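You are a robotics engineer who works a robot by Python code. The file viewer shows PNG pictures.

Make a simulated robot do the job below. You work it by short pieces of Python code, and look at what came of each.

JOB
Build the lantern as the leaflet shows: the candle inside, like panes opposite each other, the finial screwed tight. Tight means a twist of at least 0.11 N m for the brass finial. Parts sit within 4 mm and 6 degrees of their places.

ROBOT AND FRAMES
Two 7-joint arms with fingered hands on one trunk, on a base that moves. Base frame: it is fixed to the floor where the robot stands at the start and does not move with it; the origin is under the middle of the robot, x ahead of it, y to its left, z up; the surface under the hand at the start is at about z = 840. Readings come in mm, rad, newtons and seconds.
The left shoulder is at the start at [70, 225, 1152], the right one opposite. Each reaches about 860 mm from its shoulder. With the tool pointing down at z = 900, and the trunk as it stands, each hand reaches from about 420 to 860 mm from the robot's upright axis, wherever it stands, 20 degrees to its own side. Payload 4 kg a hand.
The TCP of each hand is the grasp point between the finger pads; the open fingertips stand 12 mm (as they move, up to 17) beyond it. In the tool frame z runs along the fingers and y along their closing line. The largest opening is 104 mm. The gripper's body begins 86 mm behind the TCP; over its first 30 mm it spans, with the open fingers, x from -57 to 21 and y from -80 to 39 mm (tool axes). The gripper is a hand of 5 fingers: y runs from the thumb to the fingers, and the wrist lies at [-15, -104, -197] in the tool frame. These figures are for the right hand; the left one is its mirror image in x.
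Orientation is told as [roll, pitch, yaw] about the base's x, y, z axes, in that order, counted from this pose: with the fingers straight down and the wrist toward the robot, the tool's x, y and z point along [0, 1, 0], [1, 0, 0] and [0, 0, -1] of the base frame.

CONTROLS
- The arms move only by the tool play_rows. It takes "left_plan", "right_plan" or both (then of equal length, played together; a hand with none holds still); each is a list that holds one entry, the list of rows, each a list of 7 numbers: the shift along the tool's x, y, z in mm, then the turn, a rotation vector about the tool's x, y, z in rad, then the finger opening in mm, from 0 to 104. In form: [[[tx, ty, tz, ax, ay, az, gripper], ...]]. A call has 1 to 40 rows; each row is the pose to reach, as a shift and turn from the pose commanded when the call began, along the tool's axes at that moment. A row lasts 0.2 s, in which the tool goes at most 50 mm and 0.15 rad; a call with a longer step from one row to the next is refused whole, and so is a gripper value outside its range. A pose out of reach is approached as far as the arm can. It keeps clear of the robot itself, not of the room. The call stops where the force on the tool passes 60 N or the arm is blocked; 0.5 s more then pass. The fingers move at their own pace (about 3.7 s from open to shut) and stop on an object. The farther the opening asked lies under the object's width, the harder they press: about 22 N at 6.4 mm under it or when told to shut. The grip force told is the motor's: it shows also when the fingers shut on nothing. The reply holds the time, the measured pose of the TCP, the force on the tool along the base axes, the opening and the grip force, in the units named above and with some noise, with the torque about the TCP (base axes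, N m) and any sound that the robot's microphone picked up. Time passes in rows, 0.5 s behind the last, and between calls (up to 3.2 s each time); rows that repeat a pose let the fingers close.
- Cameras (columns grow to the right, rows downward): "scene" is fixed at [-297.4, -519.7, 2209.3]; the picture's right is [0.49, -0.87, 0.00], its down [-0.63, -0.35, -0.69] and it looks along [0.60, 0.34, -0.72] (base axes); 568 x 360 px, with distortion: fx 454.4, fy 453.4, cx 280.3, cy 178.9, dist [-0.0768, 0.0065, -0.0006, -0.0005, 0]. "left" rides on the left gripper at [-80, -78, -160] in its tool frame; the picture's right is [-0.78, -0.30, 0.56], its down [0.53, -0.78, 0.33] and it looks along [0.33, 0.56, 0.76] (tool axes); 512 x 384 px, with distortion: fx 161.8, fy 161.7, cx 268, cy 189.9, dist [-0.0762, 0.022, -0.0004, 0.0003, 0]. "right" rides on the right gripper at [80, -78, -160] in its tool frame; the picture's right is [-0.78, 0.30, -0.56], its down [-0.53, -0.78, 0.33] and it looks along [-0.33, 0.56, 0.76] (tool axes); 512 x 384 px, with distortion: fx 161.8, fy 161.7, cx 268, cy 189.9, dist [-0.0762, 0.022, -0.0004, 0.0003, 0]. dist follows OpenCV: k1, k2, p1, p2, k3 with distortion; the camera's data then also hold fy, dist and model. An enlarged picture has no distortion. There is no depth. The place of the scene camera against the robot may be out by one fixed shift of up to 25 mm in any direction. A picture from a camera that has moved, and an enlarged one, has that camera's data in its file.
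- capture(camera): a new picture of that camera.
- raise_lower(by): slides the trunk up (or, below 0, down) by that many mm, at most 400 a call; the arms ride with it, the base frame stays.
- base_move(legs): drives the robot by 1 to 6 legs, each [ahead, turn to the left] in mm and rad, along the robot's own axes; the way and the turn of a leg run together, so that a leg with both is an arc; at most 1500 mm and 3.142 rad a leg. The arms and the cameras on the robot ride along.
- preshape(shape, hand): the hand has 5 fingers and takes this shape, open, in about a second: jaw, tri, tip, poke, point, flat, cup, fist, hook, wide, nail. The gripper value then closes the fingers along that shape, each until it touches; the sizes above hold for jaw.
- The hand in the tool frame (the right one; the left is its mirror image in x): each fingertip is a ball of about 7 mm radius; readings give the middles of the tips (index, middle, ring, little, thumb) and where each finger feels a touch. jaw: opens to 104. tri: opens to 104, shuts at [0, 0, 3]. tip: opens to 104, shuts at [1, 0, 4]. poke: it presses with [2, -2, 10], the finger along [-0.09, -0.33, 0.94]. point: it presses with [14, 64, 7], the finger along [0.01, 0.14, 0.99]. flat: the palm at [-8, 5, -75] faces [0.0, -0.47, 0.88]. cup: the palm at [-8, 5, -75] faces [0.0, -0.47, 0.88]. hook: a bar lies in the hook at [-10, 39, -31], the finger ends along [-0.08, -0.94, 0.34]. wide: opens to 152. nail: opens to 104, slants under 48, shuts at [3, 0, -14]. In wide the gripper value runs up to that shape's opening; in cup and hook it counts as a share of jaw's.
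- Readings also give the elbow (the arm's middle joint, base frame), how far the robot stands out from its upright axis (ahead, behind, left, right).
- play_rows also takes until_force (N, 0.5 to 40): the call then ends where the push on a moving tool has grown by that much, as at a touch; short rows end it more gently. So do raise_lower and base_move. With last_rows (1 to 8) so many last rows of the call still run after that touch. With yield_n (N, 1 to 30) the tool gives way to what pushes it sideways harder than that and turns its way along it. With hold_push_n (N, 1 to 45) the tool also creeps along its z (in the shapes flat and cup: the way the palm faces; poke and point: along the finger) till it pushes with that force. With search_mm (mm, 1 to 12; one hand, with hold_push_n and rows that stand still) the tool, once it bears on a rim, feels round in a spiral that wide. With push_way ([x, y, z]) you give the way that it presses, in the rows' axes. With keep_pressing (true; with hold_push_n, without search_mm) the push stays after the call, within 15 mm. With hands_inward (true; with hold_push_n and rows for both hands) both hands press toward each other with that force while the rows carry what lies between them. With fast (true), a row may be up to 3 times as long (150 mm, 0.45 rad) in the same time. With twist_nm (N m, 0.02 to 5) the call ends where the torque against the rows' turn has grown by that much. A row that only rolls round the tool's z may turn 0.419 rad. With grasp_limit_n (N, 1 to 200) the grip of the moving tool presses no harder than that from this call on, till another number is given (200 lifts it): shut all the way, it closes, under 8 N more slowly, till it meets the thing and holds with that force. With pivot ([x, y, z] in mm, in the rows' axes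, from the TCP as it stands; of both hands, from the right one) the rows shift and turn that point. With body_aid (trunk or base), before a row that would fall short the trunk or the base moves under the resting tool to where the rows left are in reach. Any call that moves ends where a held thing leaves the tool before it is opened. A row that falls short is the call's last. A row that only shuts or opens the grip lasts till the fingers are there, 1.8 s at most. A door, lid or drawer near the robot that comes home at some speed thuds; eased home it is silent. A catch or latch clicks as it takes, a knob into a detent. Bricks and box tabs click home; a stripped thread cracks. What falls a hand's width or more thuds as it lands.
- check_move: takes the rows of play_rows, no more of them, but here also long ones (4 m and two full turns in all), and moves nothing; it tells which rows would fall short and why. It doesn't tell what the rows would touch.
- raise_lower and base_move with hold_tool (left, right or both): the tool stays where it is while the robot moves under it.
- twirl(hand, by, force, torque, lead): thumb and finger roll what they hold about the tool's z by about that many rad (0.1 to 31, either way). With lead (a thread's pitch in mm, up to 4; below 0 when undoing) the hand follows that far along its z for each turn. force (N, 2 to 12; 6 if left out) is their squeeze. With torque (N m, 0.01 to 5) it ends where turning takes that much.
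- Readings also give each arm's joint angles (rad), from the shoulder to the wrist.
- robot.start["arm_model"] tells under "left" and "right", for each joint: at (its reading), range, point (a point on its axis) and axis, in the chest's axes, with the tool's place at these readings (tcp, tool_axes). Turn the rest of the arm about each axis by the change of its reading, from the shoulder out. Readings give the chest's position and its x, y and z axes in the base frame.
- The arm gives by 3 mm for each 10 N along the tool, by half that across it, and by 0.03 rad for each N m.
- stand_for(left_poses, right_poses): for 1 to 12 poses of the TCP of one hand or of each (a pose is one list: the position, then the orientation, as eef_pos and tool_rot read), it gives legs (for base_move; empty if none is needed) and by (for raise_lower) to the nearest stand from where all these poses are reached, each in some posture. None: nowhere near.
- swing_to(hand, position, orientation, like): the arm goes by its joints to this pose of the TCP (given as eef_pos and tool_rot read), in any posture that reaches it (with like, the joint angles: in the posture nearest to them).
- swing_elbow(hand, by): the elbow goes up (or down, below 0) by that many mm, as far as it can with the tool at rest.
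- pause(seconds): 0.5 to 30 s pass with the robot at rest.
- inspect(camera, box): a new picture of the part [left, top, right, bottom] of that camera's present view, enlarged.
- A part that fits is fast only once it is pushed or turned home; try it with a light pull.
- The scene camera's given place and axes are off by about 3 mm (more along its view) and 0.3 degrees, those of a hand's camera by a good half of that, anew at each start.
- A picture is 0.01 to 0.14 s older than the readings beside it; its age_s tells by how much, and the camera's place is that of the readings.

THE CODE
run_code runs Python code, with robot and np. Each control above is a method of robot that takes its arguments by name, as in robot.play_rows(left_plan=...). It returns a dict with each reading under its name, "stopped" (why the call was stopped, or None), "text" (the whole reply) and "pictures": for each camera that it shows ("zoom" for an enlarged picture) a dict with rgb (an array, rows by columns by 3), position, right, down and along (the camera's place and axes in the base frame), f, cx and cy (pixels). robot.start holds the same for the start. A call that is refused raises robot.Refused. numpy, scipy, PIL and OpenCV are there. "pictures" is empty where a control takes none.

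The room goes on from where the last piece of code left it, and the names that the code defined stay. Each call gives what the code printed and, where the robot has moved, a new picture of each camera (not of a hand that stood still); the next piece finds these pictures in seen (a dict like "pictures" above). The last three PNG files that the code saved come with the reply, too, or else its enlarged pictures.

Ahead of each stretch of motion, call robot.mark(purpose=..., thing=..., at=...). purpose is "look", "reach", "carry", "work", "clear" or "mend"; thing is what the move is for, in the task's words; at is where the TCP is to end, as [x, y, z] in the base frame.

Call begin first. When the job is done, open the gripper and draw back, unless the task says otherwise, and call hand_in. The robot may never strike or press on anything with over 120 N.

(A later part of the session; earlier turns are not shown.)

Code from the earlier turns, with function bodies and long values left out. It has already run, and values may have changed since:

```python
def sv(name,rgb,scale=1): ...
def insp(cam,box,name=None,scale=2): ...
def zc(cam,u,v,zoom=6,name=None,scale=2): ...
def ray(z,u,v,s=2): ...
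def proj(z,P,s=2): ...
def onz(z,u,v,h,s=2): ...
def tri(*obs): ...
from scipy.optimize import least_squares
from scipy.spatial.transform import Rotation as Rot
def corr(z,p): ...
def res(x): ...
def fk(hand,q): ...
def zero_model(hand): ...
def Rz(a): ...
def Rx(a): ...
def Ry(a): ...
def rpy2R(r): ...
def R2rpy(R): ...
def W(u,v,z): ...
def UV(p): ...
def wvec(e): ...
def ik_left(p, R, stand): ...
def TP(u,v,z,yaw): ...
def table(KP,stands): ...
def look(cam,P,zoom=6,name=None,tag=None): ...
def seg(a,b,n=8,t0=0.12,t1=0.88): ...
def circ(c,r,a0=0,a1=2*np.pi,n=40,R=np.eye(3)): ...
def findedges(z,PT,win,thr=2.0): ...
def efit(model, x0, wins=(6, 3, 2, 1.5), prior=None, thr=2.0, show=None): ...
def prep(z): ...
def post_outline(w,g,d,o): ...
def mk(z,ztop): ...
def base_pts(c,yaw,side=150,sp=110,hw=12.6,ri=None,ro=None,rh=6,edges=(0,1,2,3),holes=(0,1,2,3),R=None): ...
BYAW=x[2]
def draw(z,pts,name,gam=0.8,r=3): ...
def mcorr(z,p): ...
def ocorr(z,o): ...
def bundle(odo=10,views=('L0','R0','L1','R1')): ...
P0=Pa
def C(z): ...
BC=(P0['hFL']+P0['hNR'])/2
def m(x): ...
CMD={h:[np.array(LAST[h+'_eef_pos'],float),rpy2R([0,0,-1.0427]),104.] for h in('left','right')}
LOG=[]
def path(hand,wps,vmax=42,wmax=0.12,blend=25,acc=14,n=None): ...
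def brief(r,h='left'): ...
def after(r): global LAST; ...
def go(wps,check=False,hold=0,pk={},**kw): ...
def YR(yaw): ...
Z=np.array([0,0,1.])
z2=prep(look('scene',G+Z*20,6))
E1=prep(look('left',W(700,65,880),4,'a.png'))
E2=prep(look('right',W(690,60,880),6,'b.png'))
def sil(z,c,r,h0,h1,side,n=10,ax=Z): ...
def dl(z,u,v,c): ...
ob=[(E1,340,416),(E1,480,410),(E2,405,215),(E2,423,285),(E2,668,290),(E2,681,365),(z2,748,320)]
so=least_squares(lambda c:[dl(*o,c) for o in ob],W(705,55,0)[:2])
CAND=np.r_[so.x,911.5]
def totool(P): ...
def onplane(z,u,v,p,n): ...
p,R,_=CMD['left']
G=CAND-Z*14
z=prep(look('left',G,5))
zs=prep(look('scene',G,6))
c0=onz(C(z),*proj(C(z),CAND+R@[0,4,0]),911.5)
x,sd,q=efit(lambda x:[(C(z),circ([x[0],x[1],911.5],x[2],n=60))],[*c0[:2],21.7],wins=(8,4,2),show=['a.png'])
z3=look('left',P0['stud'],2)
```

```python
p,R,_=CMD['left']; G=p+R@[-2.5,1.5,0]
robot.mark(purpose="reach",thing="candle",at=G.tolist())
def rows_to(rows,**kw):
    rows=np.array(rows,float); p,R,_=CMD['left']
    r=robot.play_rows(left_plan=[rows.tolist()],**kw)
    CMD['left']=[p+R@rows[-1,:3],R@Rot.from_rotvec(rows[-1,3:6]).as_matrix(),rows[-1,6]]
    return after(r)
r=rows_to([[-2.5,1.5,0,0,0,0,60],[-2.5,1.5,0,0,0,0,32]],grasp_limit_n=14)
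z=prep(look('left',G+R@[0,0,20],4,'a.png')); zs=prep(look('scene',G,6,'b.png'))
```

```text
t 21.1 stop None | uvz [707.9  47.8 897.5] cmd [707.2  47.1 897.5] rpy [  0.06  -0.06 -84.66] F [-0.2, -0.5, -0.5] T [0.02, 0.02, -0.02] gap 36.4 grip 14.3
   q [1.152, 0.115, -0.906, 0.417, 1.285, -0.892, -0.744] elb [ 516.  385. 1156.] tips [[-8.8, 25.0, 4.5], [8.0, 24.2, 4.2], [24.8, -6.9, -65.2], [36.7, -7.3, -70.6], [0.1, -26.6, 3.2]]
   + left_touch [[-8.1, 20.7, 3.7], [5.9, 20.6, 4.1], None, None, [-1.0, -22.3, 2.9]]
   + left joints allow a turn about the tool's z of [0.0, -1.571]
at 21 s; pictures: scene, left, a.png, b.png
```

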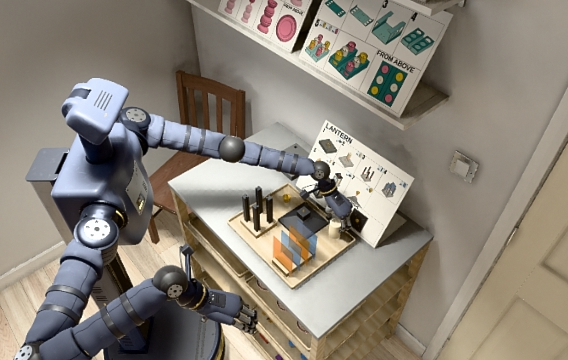

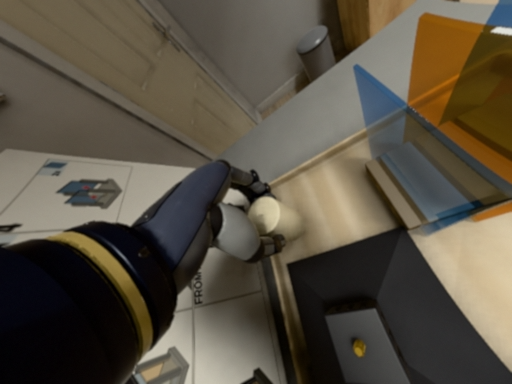

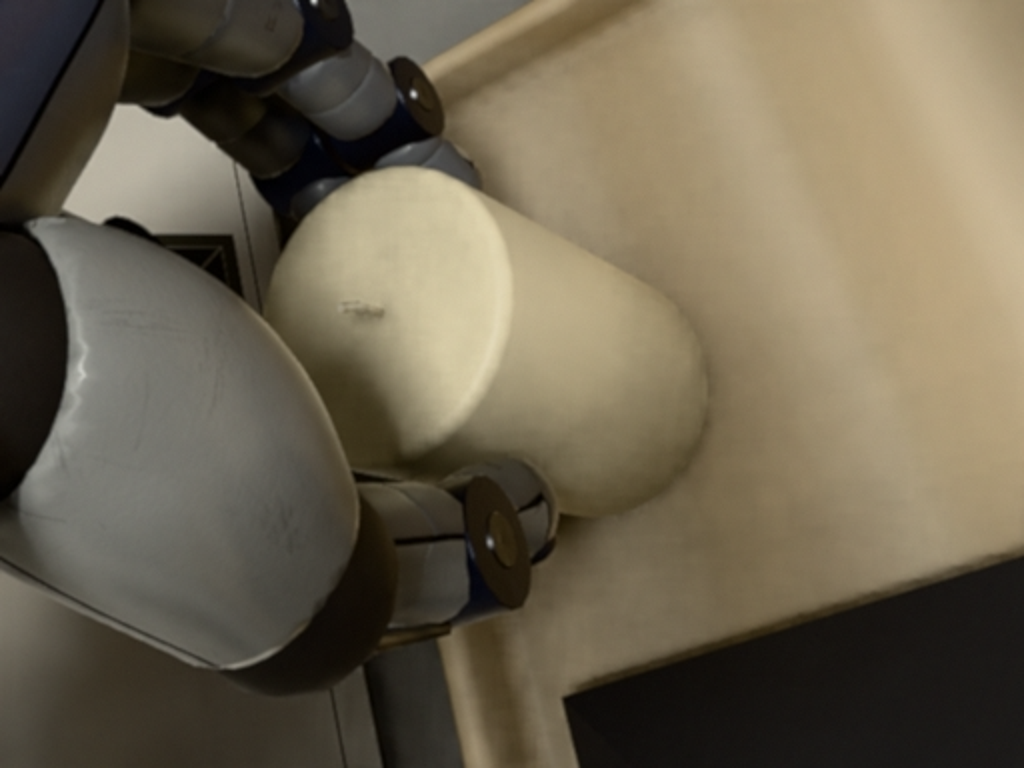

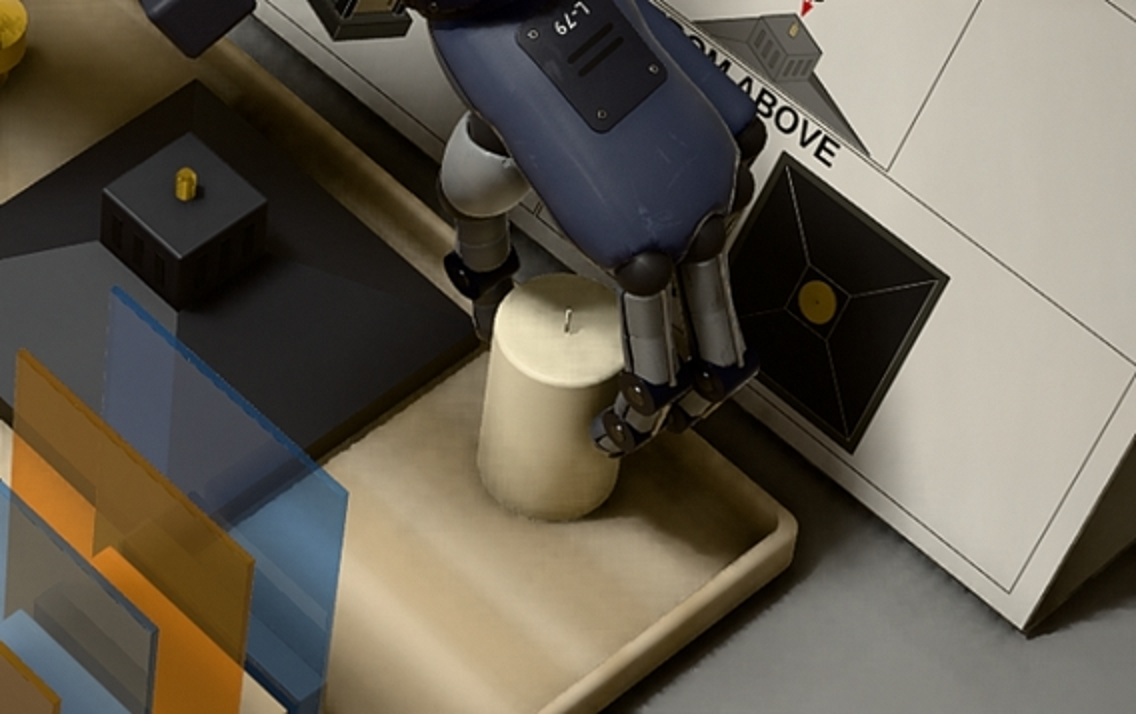

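```python
e,Re,c,Rc,pc,Rcm=LOG[-1]; print((c-e)@Re)
zs=prep(look('scene',BC,6))
x,sd,q=efit(lambda x:[(C(zs),base_pts(np.array([x[0],x[1],BC[2]]),x[2],edges=(2,3),holes=(0,2,3)))],[*BC[:2],BYAW],show=['a.png']); print(x,BC,BYAW,q)
wps=[(W(703,55,1010),YR(-83)),(W(720,330,1012),YR(-50)),(BC+Z*135,YR(-25)),(BC+Z*71,None)]
go(wps,check=True,pk=dict(blend=55))
```

```text
[ -81.147  -76.454 -159.658]
[946.019 121.308  -0.388] [946.022 121.028 862.618] -0.3865647559656243 (0.08008935908586434, 40)
18 every row is in reach
left fingertips at the last pose, as now bent (base frame): [[958.0, 97.0, 929.0], [969.0, 110.0, 929.0], [959.0, 144.0, 998.0], [967.0, 152.0, 1003.0], [927.0, 140.0, 930.0]]
at 21 s; pictures: scene, a.png
```

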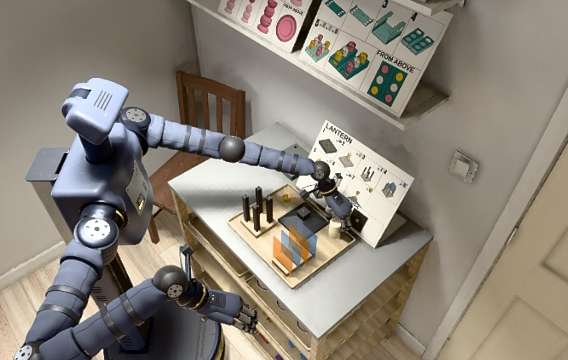

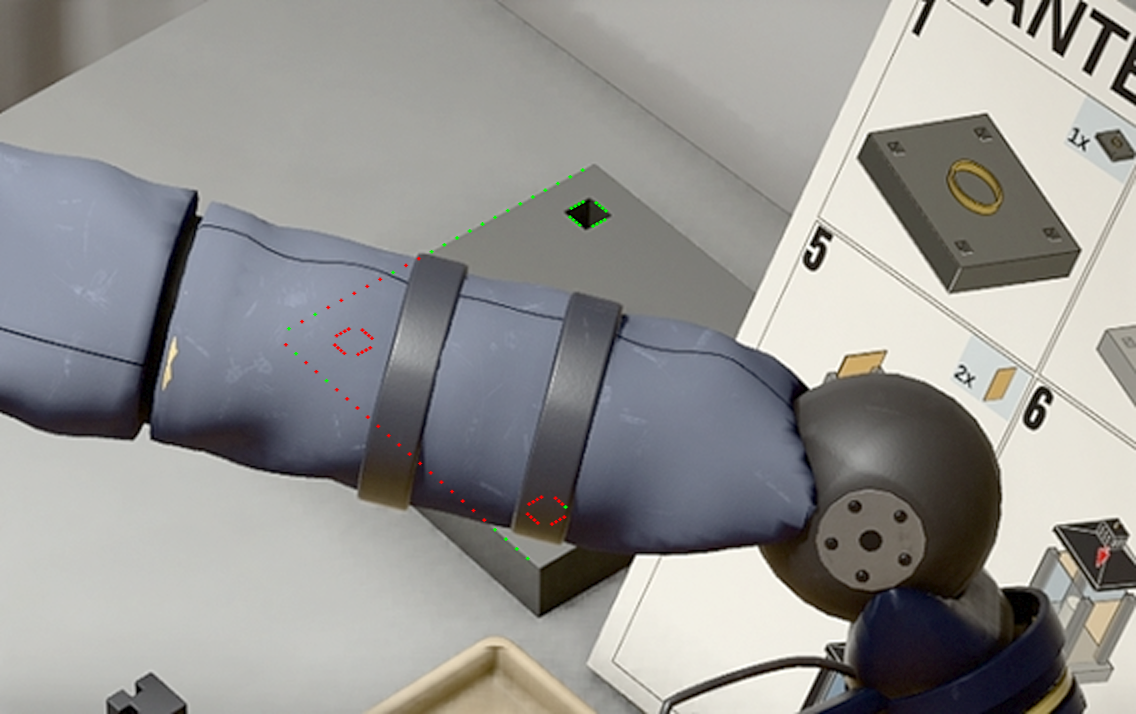

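```python
robot.mark(purpose="carry",thing="candle",at=(BC+Z*56).tolist())
r=go(wps,pk=dict(blend=55))
zb=prep(look('left',BC,2.2,'a.png')); z=prep(look('left',BC+Z*30,4,'b.png')); zs=prep(look('scene',BC+Z*20,6,'c.png'))
```

```text
t 25.2 stop None | uvz [850.9 429.5 933.4] cmd [850.4 431.7 933.6] rpy [ -0.17   0.   -24.84] F [0.6, 0.8, 0.0] T [0.06, -0.04, 0.02] gap 35.7 grip 12.4
   q [0.744, 1.096, -0.831, 1.36, 0.93, -0.892, 0.532] elb [ 543.  709. 1168.] tips [[-7.9, 25.1, 3.7], [9.0, 22.5, 3.4], [25.3, -5.1, -65.7], [36.9, -5.2, -70.0], [-0.7, -28.2, 3.7]]
   + left_touch [[-8.2, 19.6, 4.2], [7.6, 19.2, 4.5], None, None, [-0.9, -22.4, 3.2]]
   + left joints allow a turn about the tool's z of [1.222, -1.92]
at 25 s; pictures: scene, left, a.png, b.png, c.png
```

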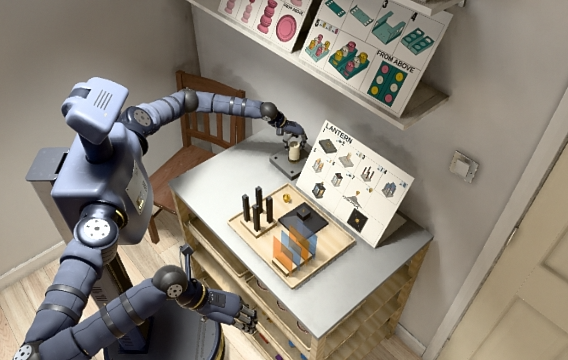

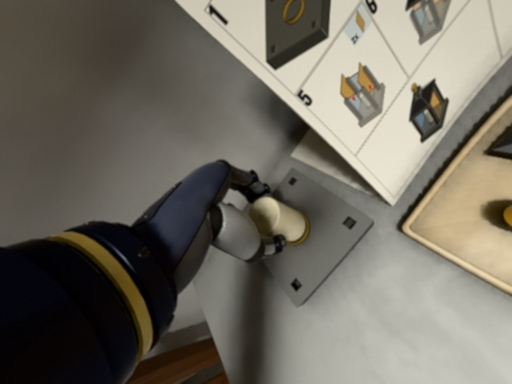

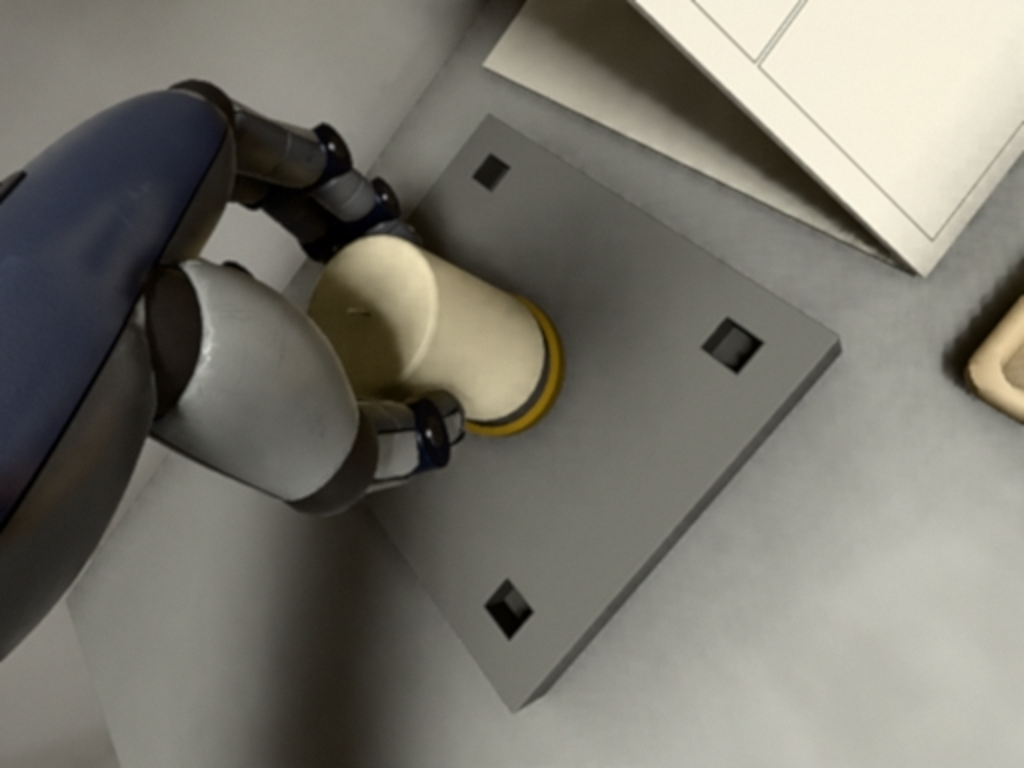

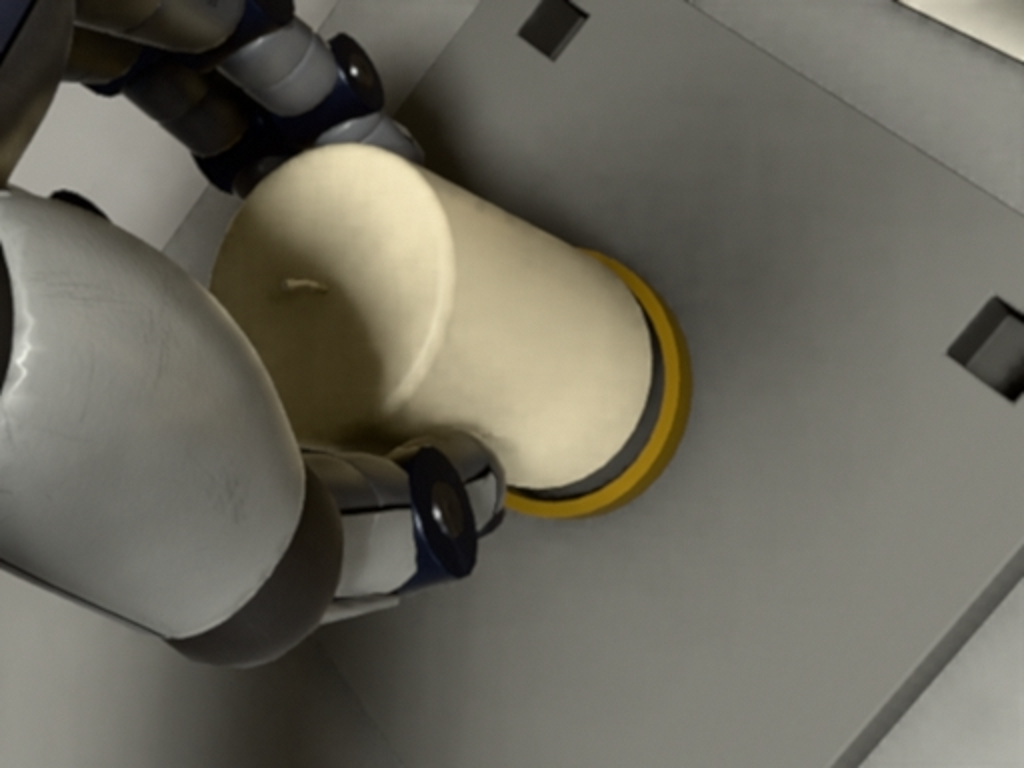

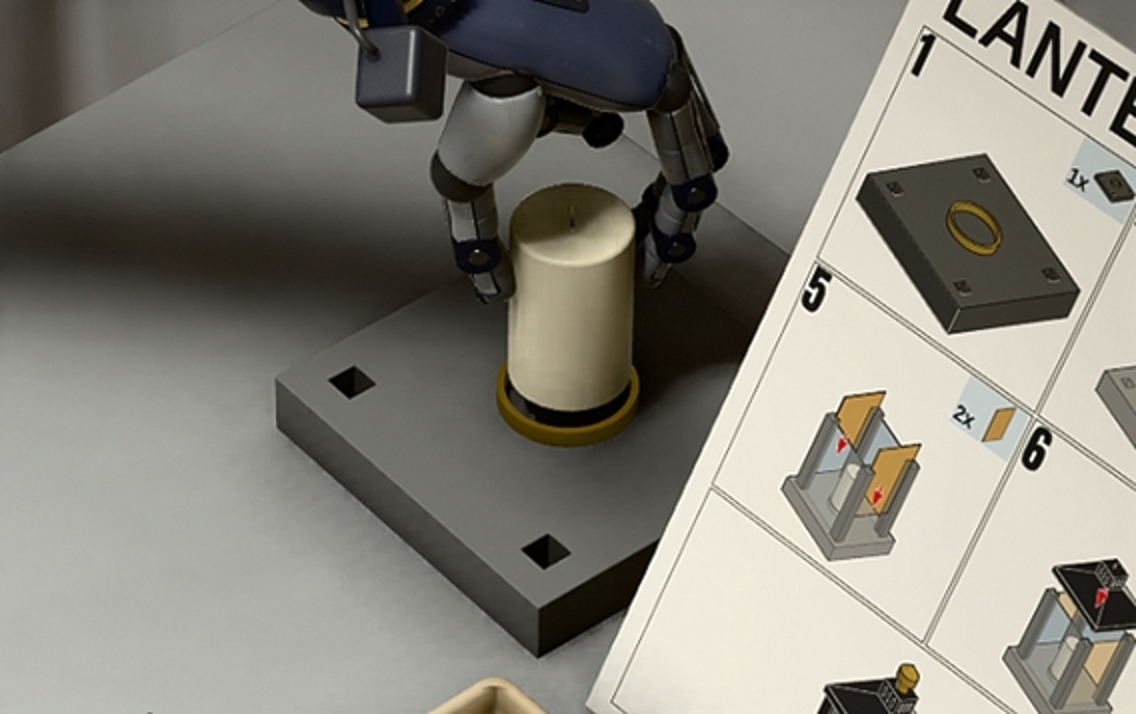

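```python
def locate(zl,PT,show=None,sp=1.5,sr=0.003,wins=(6,3,2,1.5)):
    zl=[C(z) for z in zl]
    x,sd,q=efit(lambda x:[(corr(z,x),PT) for z in zl],np.zeros(6),wins=wins,prior=lambda x:np.r_[x[:3]/sp,x[3:]/sr]*3,show=show)
    print('cam corr',(x*[1,1,1,1e3,1e3,1e3]).round(2),q); return x
xc=locate([zb,z],base_pts(BC,BYAW,edges=(0,2,3),holes=(0,1,3)),show=['a.png'])
zc_=corr(C(z),xc); zsc=C(zs)
def m(x):
    ax=np.array([x[3],x[4],1.]); ax/=np.linalg.norm(ax); c=x[:3]; o=[]; Rm=Rot.from_rotvec(np.cross(Z,ax)).as_matrix()
    for q in (zc_,zsc):
        d=q['position']-c; a=np.arctan2(d[1],d[0])
        o.append((q,np.vstack([circ(c,x[5],a-1.3,a+1.3,30,Rm),sil(q,c,x[5],3,66,1,14,ax),sil(q,c,x[5],3,66,-1,14,ax),circ(c+ax*x[6],x[5],a+np.pi-1.3,a+np.pi+1.3,20,Rm)])))
    return o
x,sd,q=efit(m,[*(BC+Z*15),0,0,21.8,69],show=['b.png','c.png']); print(x,sd,q); print('offset uvz',UV(x[:3]-BC))
XC=x
def m(x):
    o=[]
    for q in (zc_,zsc):
        d=q['position']-BC; a=np.arctan2(d[1],d[0])
        o.append((q,np.vstack([circ(BC+[0,0,x[2]],x[0],a-1.2,a+1.2,20),circ(BC,x[1],a-1.3,a+1.3,20),circ(BC+[0,0,x[2]],x[1],a-1.0,a+1.0,20)])))
    return o
print('ring',efit(m,[23,25.3,7],wins=(3,2)))
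```

```text
cam corr [ 0.73  1.52 -1.76  1.21 -0.62  0.43] (0.1632096181159202, 157)
[944.458 119.54  879.48    0.009   0.008  22.057  67.732] [0.066 0.033 0.092 0.003 0.001 0.026 0.142] (0.09657686681618437, 142)
offset uvz [-0.973 -1.927 16.862]
ring (array([22.672, 25.339,  7.26 ]), array([0.041, 0.026, 0.068]), (0.1689170461415094, 119))
at 25 s; pictures: a.png, b.png, c.png
```

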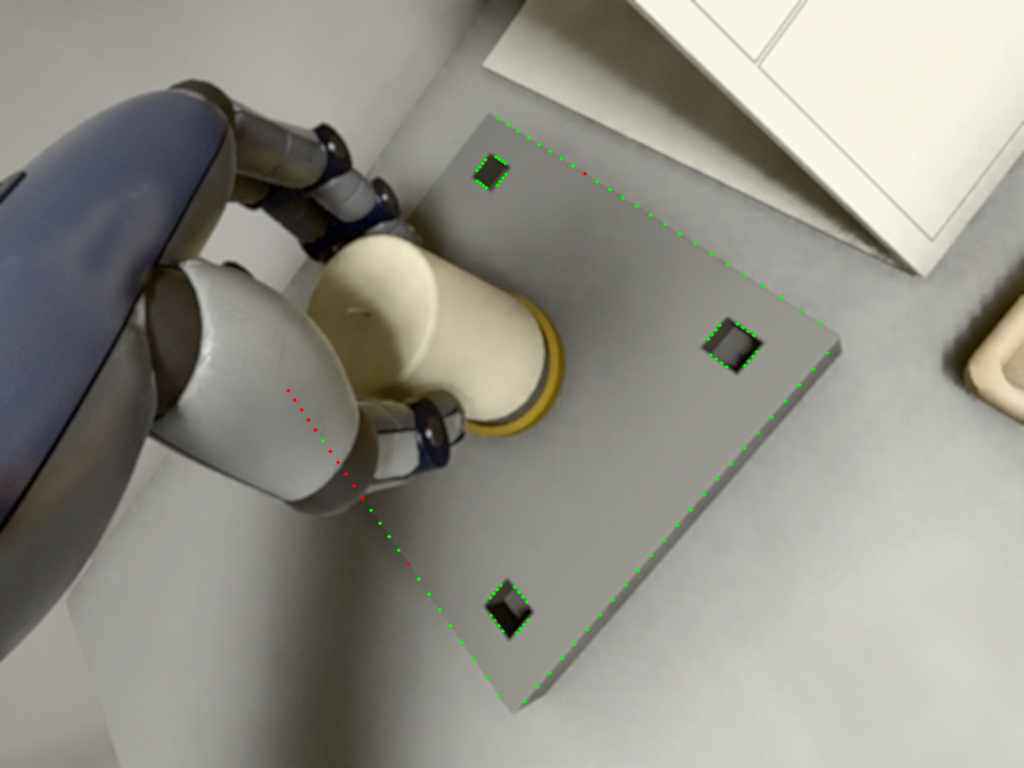

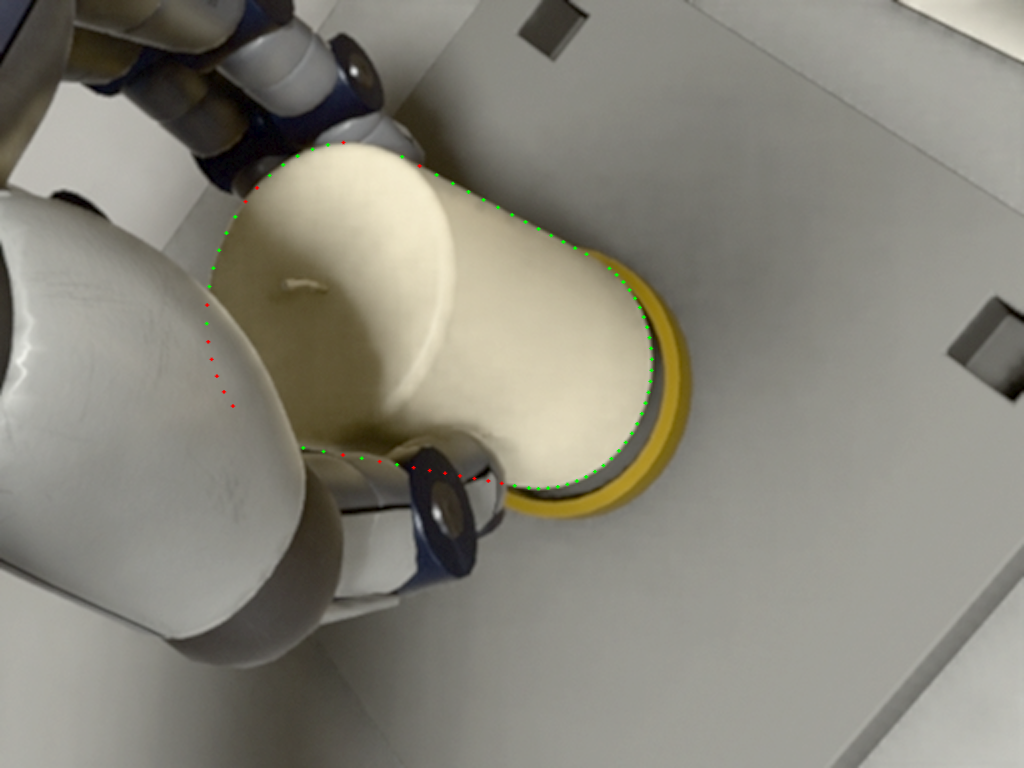

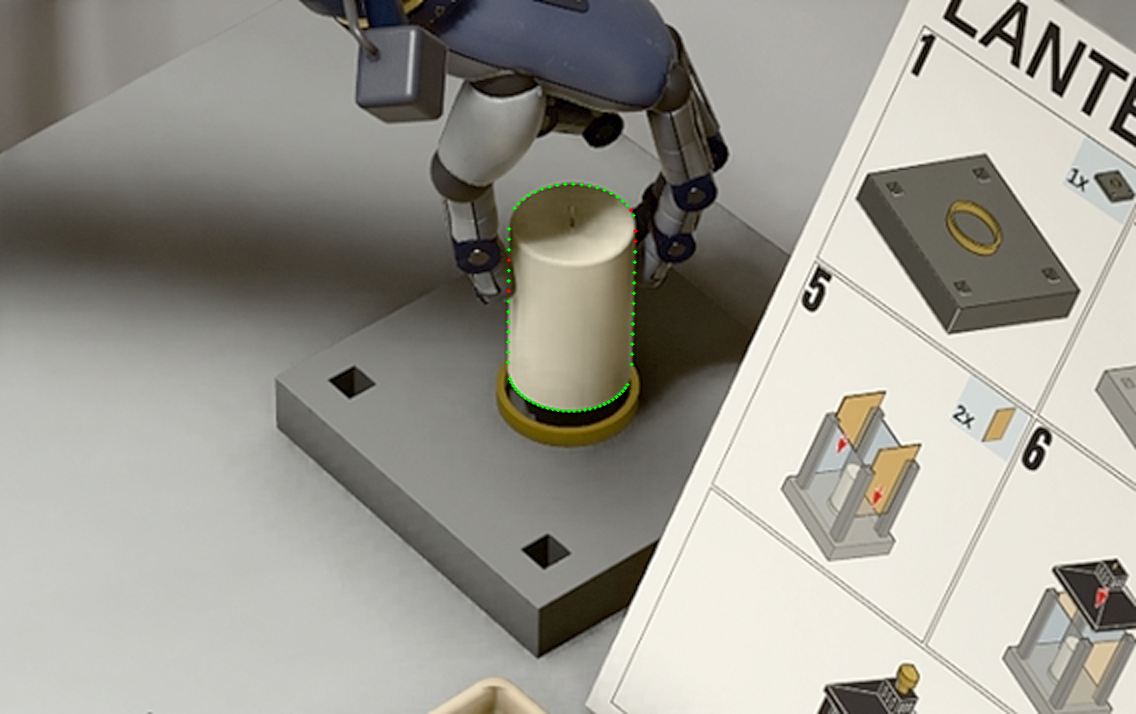

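```python
def fit_candle(x0,show=None):
    zb=prep(look('left',BC,2.2)); z=prep(look('left',BC+Z*30,4)); zs=prep(look('scene',BC+Z*20,6))
    xc=locate([zb,z],base_pts(BC,BYAW,edges=(0,2,3),holes=(0,1,3))); zc_=corr(C(z),xc); zsc=C(zs)
    def m(x):
        ax=np.array([x[3],x[4],1.]); ax/=np.linalg.norm(ax); c=x[:3]; o=[]; Rm=Rot.from_rotvec(np.cross(Z,ax)).as_matrix()
        for q in (zc_,zsc):
            d=q['position']-c; a=np.arctan2(d[1],d[0])
            o.append((q,np.vstack([circ(c,x[5],a-1.3,a+1.3,30,Rm),sil(q,c,x[5],3,66,1,14,ax),sil(q,c,x[5],3,66,-1,14,ax),circ(c+ax*x[6],x[5],a+np.pi-1.3,a+np.pi+1.3,20,Rm)])))
        return o
    x,sd,q=efit(m,x0,wins=(3,2,1.5),show=show); print(x,q); print('offset uvz',UV(x[:3]-BC)); return x
d=(BC-XC[:3])*[1,1,0]-Z*6
r=go([(CMD['left'][0]+d,)])
XC=fit_candle(np.r_[XC[:3]+d,XC[3:]],['a.png','b.png'])
```

```text
t 26.2 stop None | uvz [850.4 434.  928. ] cmd [851.4 433.6 927.6] rpy [ -0.17  -0.06 -24.9 ] F [0.5, 0.6, -0.7] T [0.01, 0.01, 0.03] gap 35.5 grip 11.9
   q [0.731, 1.096, -0.831, 1.349, 0.932, -0.874, 0.527] elb [ 542.  709. 1163.] tips [[-8.2, 24.8, 3.4], [8.7, 24.4, 4.3], [25.3, -5.1, -65.7], [36.9, -5.2, -70.0], [-0.3, -27.2, 3.1]]
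   + left_touch [[-7.8, 19.8, 3.5], [7.2, 19.1, 3.5], None, None, [-0.6, -21.0, 2.1]]
   + left joints allow a turn about the tool's z of [1.222, -1.92]
cam corr [ 2.19  1.04 -1.84  0.75 -2.46 -0.25] (0.14976082781355235, 154)
[944.43  120.792 875.809  -0.002   0.015  21.601  68.304] (0.25158677502035004, 111)
offset uvz [-1.419 -0.757 13.19 ]
at 26 s; pictures: scene, left, a.png, b.png
```

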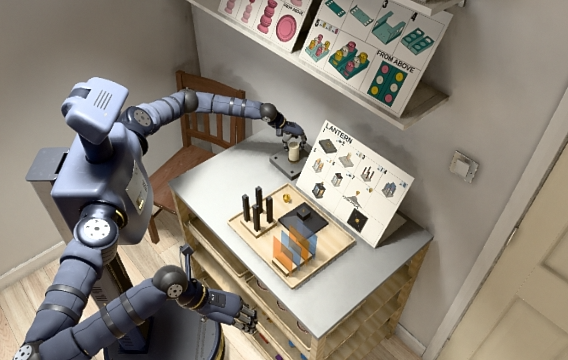

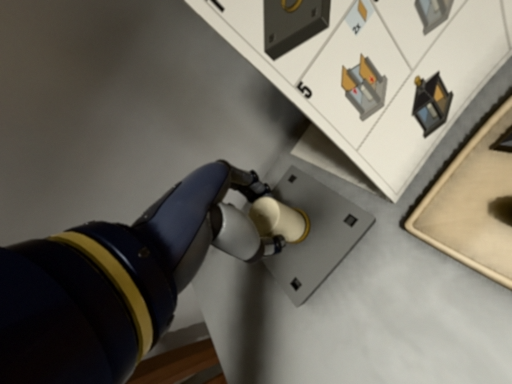

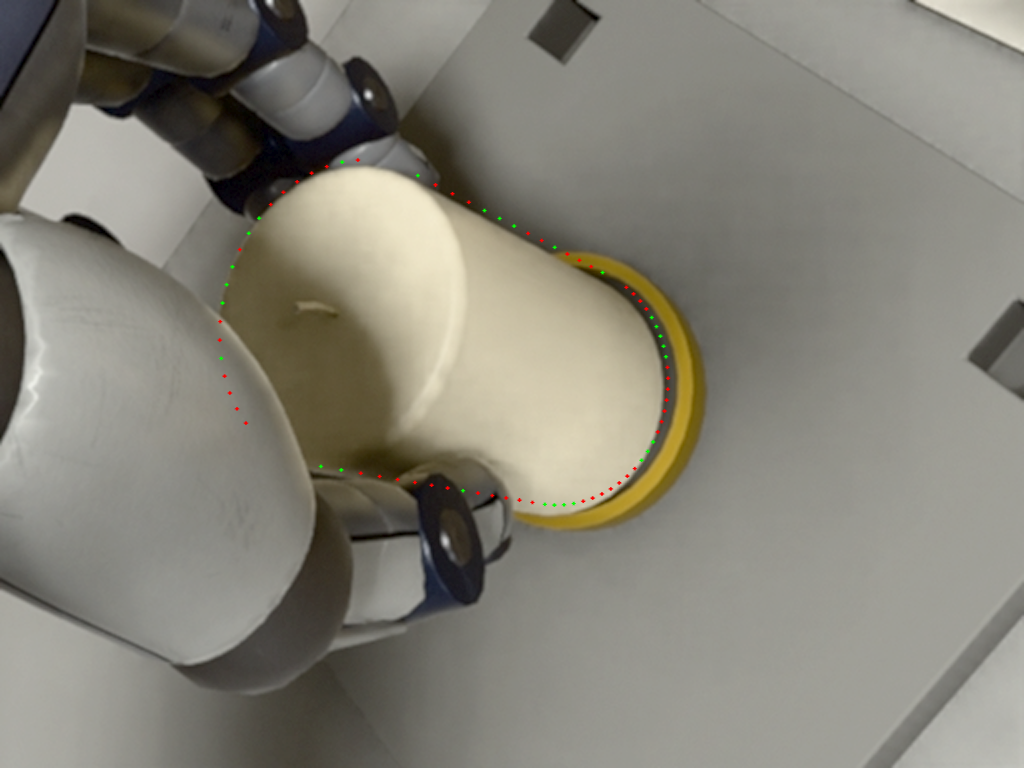

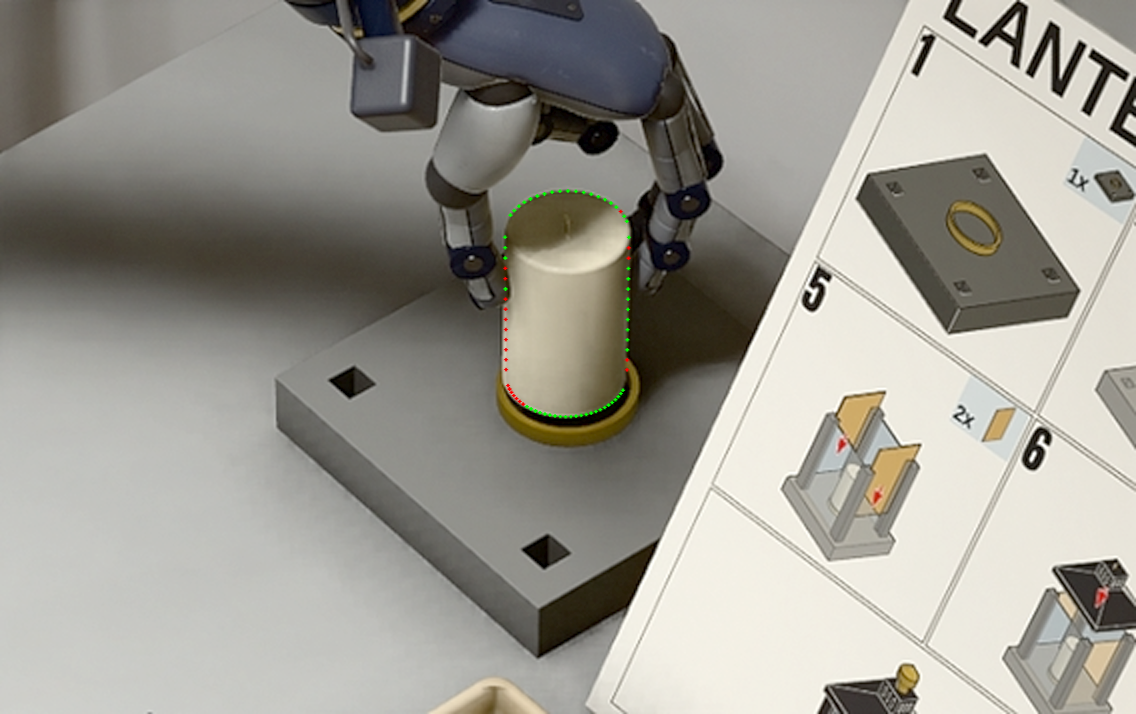

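```python
def fit_candle(x0,show=None):
    zb=prep(look('left',BC,2.2)); z=prep(look('left',BC+Z*30,4)); zs=prep(look('scene',BC+Z*20,6))
    xc=locate([zb,z],base_pts(BC,BYAW,edges=(0,2,3),holes=(0,1,3))); zc_=corr(C(z),xc); zsc=C(zs)
    print('cam',UV(zc_['position']),z['age_s'],zs['age_s'])
    def m(x):
        ax=np.array([x[3],x[4],1.]); ax/=np.linalg.norm(ax); c=x[:3]; o=[]; Rm=Rot.from_rotvec(np.cross(Z,ax)).as_matrix()
        for q in (zc_,zsc):
            d=q['position']-c; a=np.arctan2(d[1],d[0])
            o.append((q,np.vstack([circ(c,22.05,a-1.3,a+1.3,30,Rm),sil(q,c,22.05,3,66,1,14,ax),sil(q,c,22.05,3,66,-1,14,ax),circ(c+ax*67.8,22.05,a+np.pi-1.3,a+np.pi+1.3,20,Rm)])))
        return o
    x,sd,q=efit(m,x0[:5],wins=(8,5,3,2,1.5),show=show); print(x,q); print('offset uvz',UV(x[:3]-BC)); return x
print('cam before',UV(zc_['position']))
XC=fit_candle(XC)
r=after(robot.pause(seconds=0.5))
XC=fit_candle(XC,['a.png','b.png'])
```

```text
cam before [ 745.383  392.121 1090.703]
cam corr [ 2.22  1.08 -1.86  0.56 -2.33 -0.29] (0.141976579329526, 154)
cam [ 745.74   394.963 1084.6  ] 0.04 0.074
[946.041 122.65  873.828   0.007   0.002] (0.10851748350772557, 141)
offset uvz [-0.526  1.534 11.21 ]
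t 26.7 stop None | uvz [850.4 433.9 928.2] cmd [851.4 433.6 927.6] rpy [ -0.17  -0.06 -24.9 ] F [0.3, 0.1, -1.6] T [-0.02, -0.01, 0.05] gap 35.5 grip 11.3
   q [0.731, 1.094, -0.831, 1.349, 0.932, -0.874, 0.527] elb [ 542.  709. 1163.] tips [[-8.2, 24.8, 3.4], [8.7, 24.4, 4.3], [25.3, -5.1, -65.7], [36.9, -5.2, -70.0], [-0.3, -27.2, 3.1]]
   + left_mean force [-0.15, 0.29, -1.01]
   + left_touch [[-8.7, 20.1, 4.9], [7.2, 18.6, 4.2], None, None, [-1.5, -22.2, 3.5]]
   + right_mean force [-0.03, -0.31, -0.61]
cam corr [ 2.21  1.06 -1.89  0.59 -2.38 -0.16] (0.18180506711077093, 155)
cam [ 745.767  394.848 1084.774] 0.019 0.054
[946.213 122.521 873.681   0.009   0.002] (0.10970800676842626, 136)
offset uvz [-0.321  1.47  11.062]
at 27 s; pictures: scene, a.png, b.png
```

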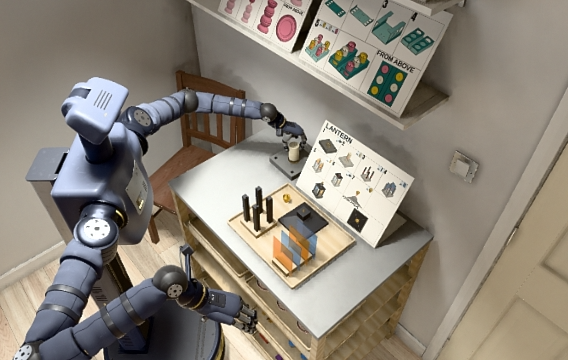

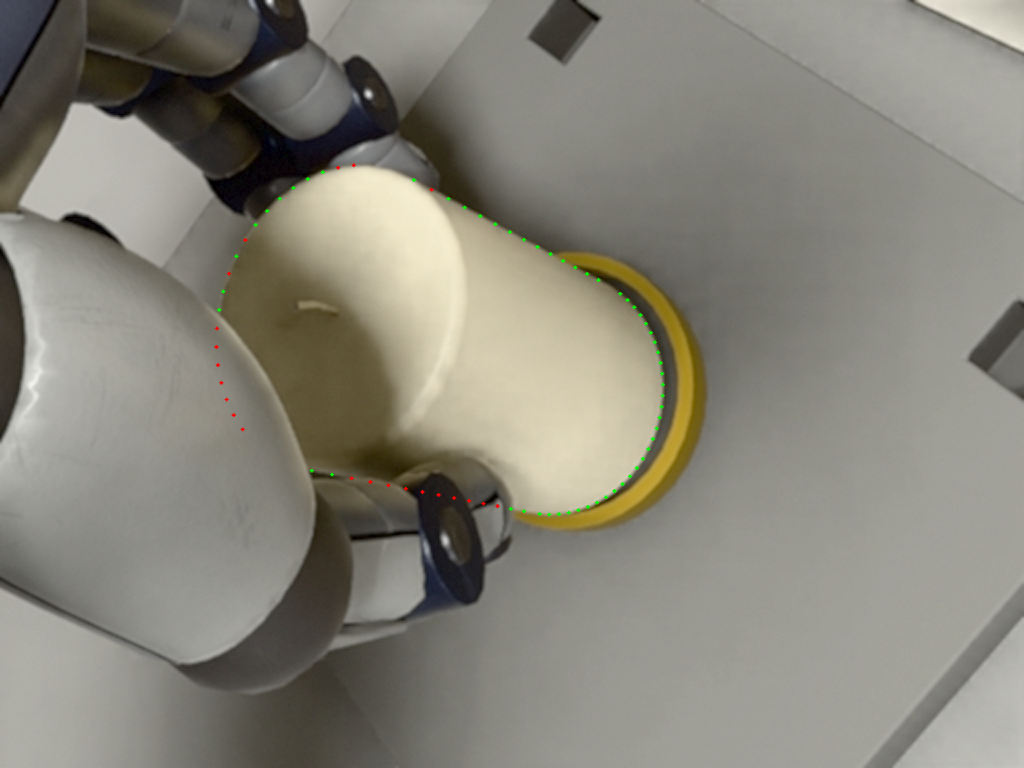

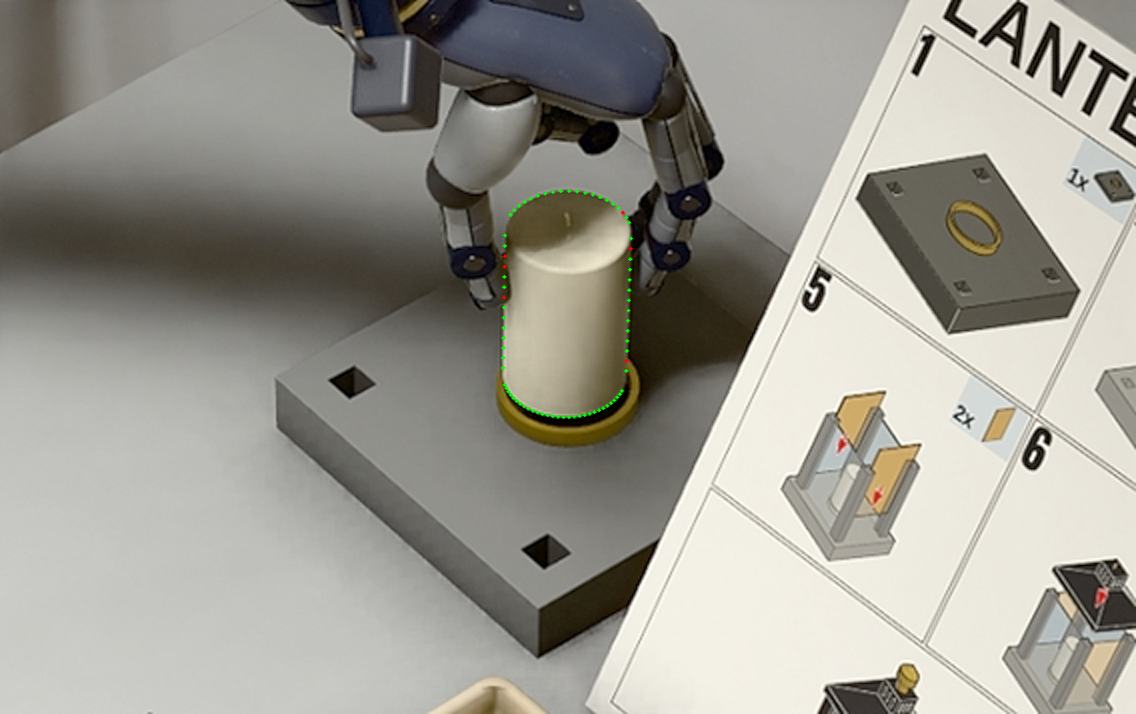

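```python
def wrows(ds,g=None,rots=None):
    p,R,g0=CMD['left']; g=g0 if g is None else g
    return [list(np.array(d)@R)+(list(R.T@np.array(rots[i])) if rots is not None else [0,0,0])+[g] for i,d in enumerate(ds)]
d=(BC-XC[:3])*[1,1,0]*0.9
r=rows_to(wrows([d-Z*1,d-Z*3,d-Z*6,d-Z*9,d-Z*11,d-Z*13]),until_force=4)
print(r['text'])
z=prep(look('left',BC+Z*30,4,'a.png')); zs=prep(look('scene',BC+Z*20,6,'b.png'))
```

```text
t 28.7 stop stopped in row 6 (left hand): the force on the tool changed by as much as was asked; the commanded pose now lies on the row's line, as far along as the tool got | uvz [851.8 432.6 918.1] cmd [851.7 432.3 914.6] rpy [ -0.11   0.   -24.9 ] F [0.2, -0.5, 0.8] T [-0.02, -0.01, 0.0] gap 35.6 grip 12.5
   q [0.721, 1.079, -0.833, 1.328, 0.922, -0.855, 0.525] elb [ 540.  702. 1160.] tips [[-8.2, 24.8, 3.4], [8.7, 24.4, 4.3], [25.3, -5.1, -65.7], [36.9, -5.2, -70.0], [-0.3, -27.2, 3.1]]
   + left_touch [[-8.0, 20.3, 4.1], [5.9, 19.9, 4.2], None, None, [-0.4, -22.1, 2.6]]
   + left joints allow a turn about the tool's z of [1.222, -1.92]
   + stopped in row 6 (left hand) the force on the tool changed by as much as was asked; the commanded pose now lies on the row's line, as far along as the tool got
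clock: 28.7
left_eef_pos: [947.6, 121.4, 918.1]
left_tool_rot: [-0.002, 0.0, -0.777]
left_contact_force: [0.2, -0.5, 0.8]
left_torque: [-0.02, -0.01, 0.0]
left_finger_gap: 35.6
left_grip_force: 12.5
left_shape: tri
left_fingertips: [[-8.2, 24.8, 3.4], [8.7, 24.4, 4.3], [25.3, -5.1, -65.7], [36.9, -5.2, -70.0], [-0.3, -27.2, 3.1]]
left_touch: [[-8.0, 20.3, 4.1], [5.9, 19.9, 4.2], -, -, [-0.4, -22.1, 2.6]]
left_joint angles: [0.721, 1.079, -0.833, 1.328, 0.922, -0.855, 0.525]
left_elbow: [744.6, 479.8, 1160.4]
right_eef_pos: [83.1, -154.7, 1169.9]
right_tool_rot: [0.002, -0.001, -1.042]
right_contact_force: [-0.3, -0.5, 0.1]
right_torque: [0.0, 0.0, 0.0]
right_finger_gap: 103.5
right_grip_force: 0.0
right_shape: jaw
right_fingertips: [[5.9, 57.2, 3.2], [-11.3, 59.5, 4.3], [-27.8, 59.4, 0.6], [-42.9, 56.6, -18.4], [0.1, -59.3, 1.4]]
right_joint angles: [1.227, 1.733, -0.927, 2.285, 1.45, -1.227, 0.623]
right_elbow: [-250.3, 76.8, 1302.5]
left joints allow a turn about the tool's z of: [1.222, -1.92]
trunk travel left (down, up): [-774.0, 166.0]
robot x, y, heading: [207.0, 390.4, -1.044]
stands out: [661.0, 270.0, 580.0, 624.0]
chest position: [210.9, 389.3, 1279.0]
chest axes: [[0.5049, -0.8632, 0.0001], [0.8632, 0.5049, 0.0001], [-0.0001, 0.0, 1.0]]
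stopped in row 6 (left hand): the force on the tool changed by as much as was asked; the commanded pose now lies on the row's line, as far along as the tool got
at 29 s; pictures: scene, left, a.png, b.png
```

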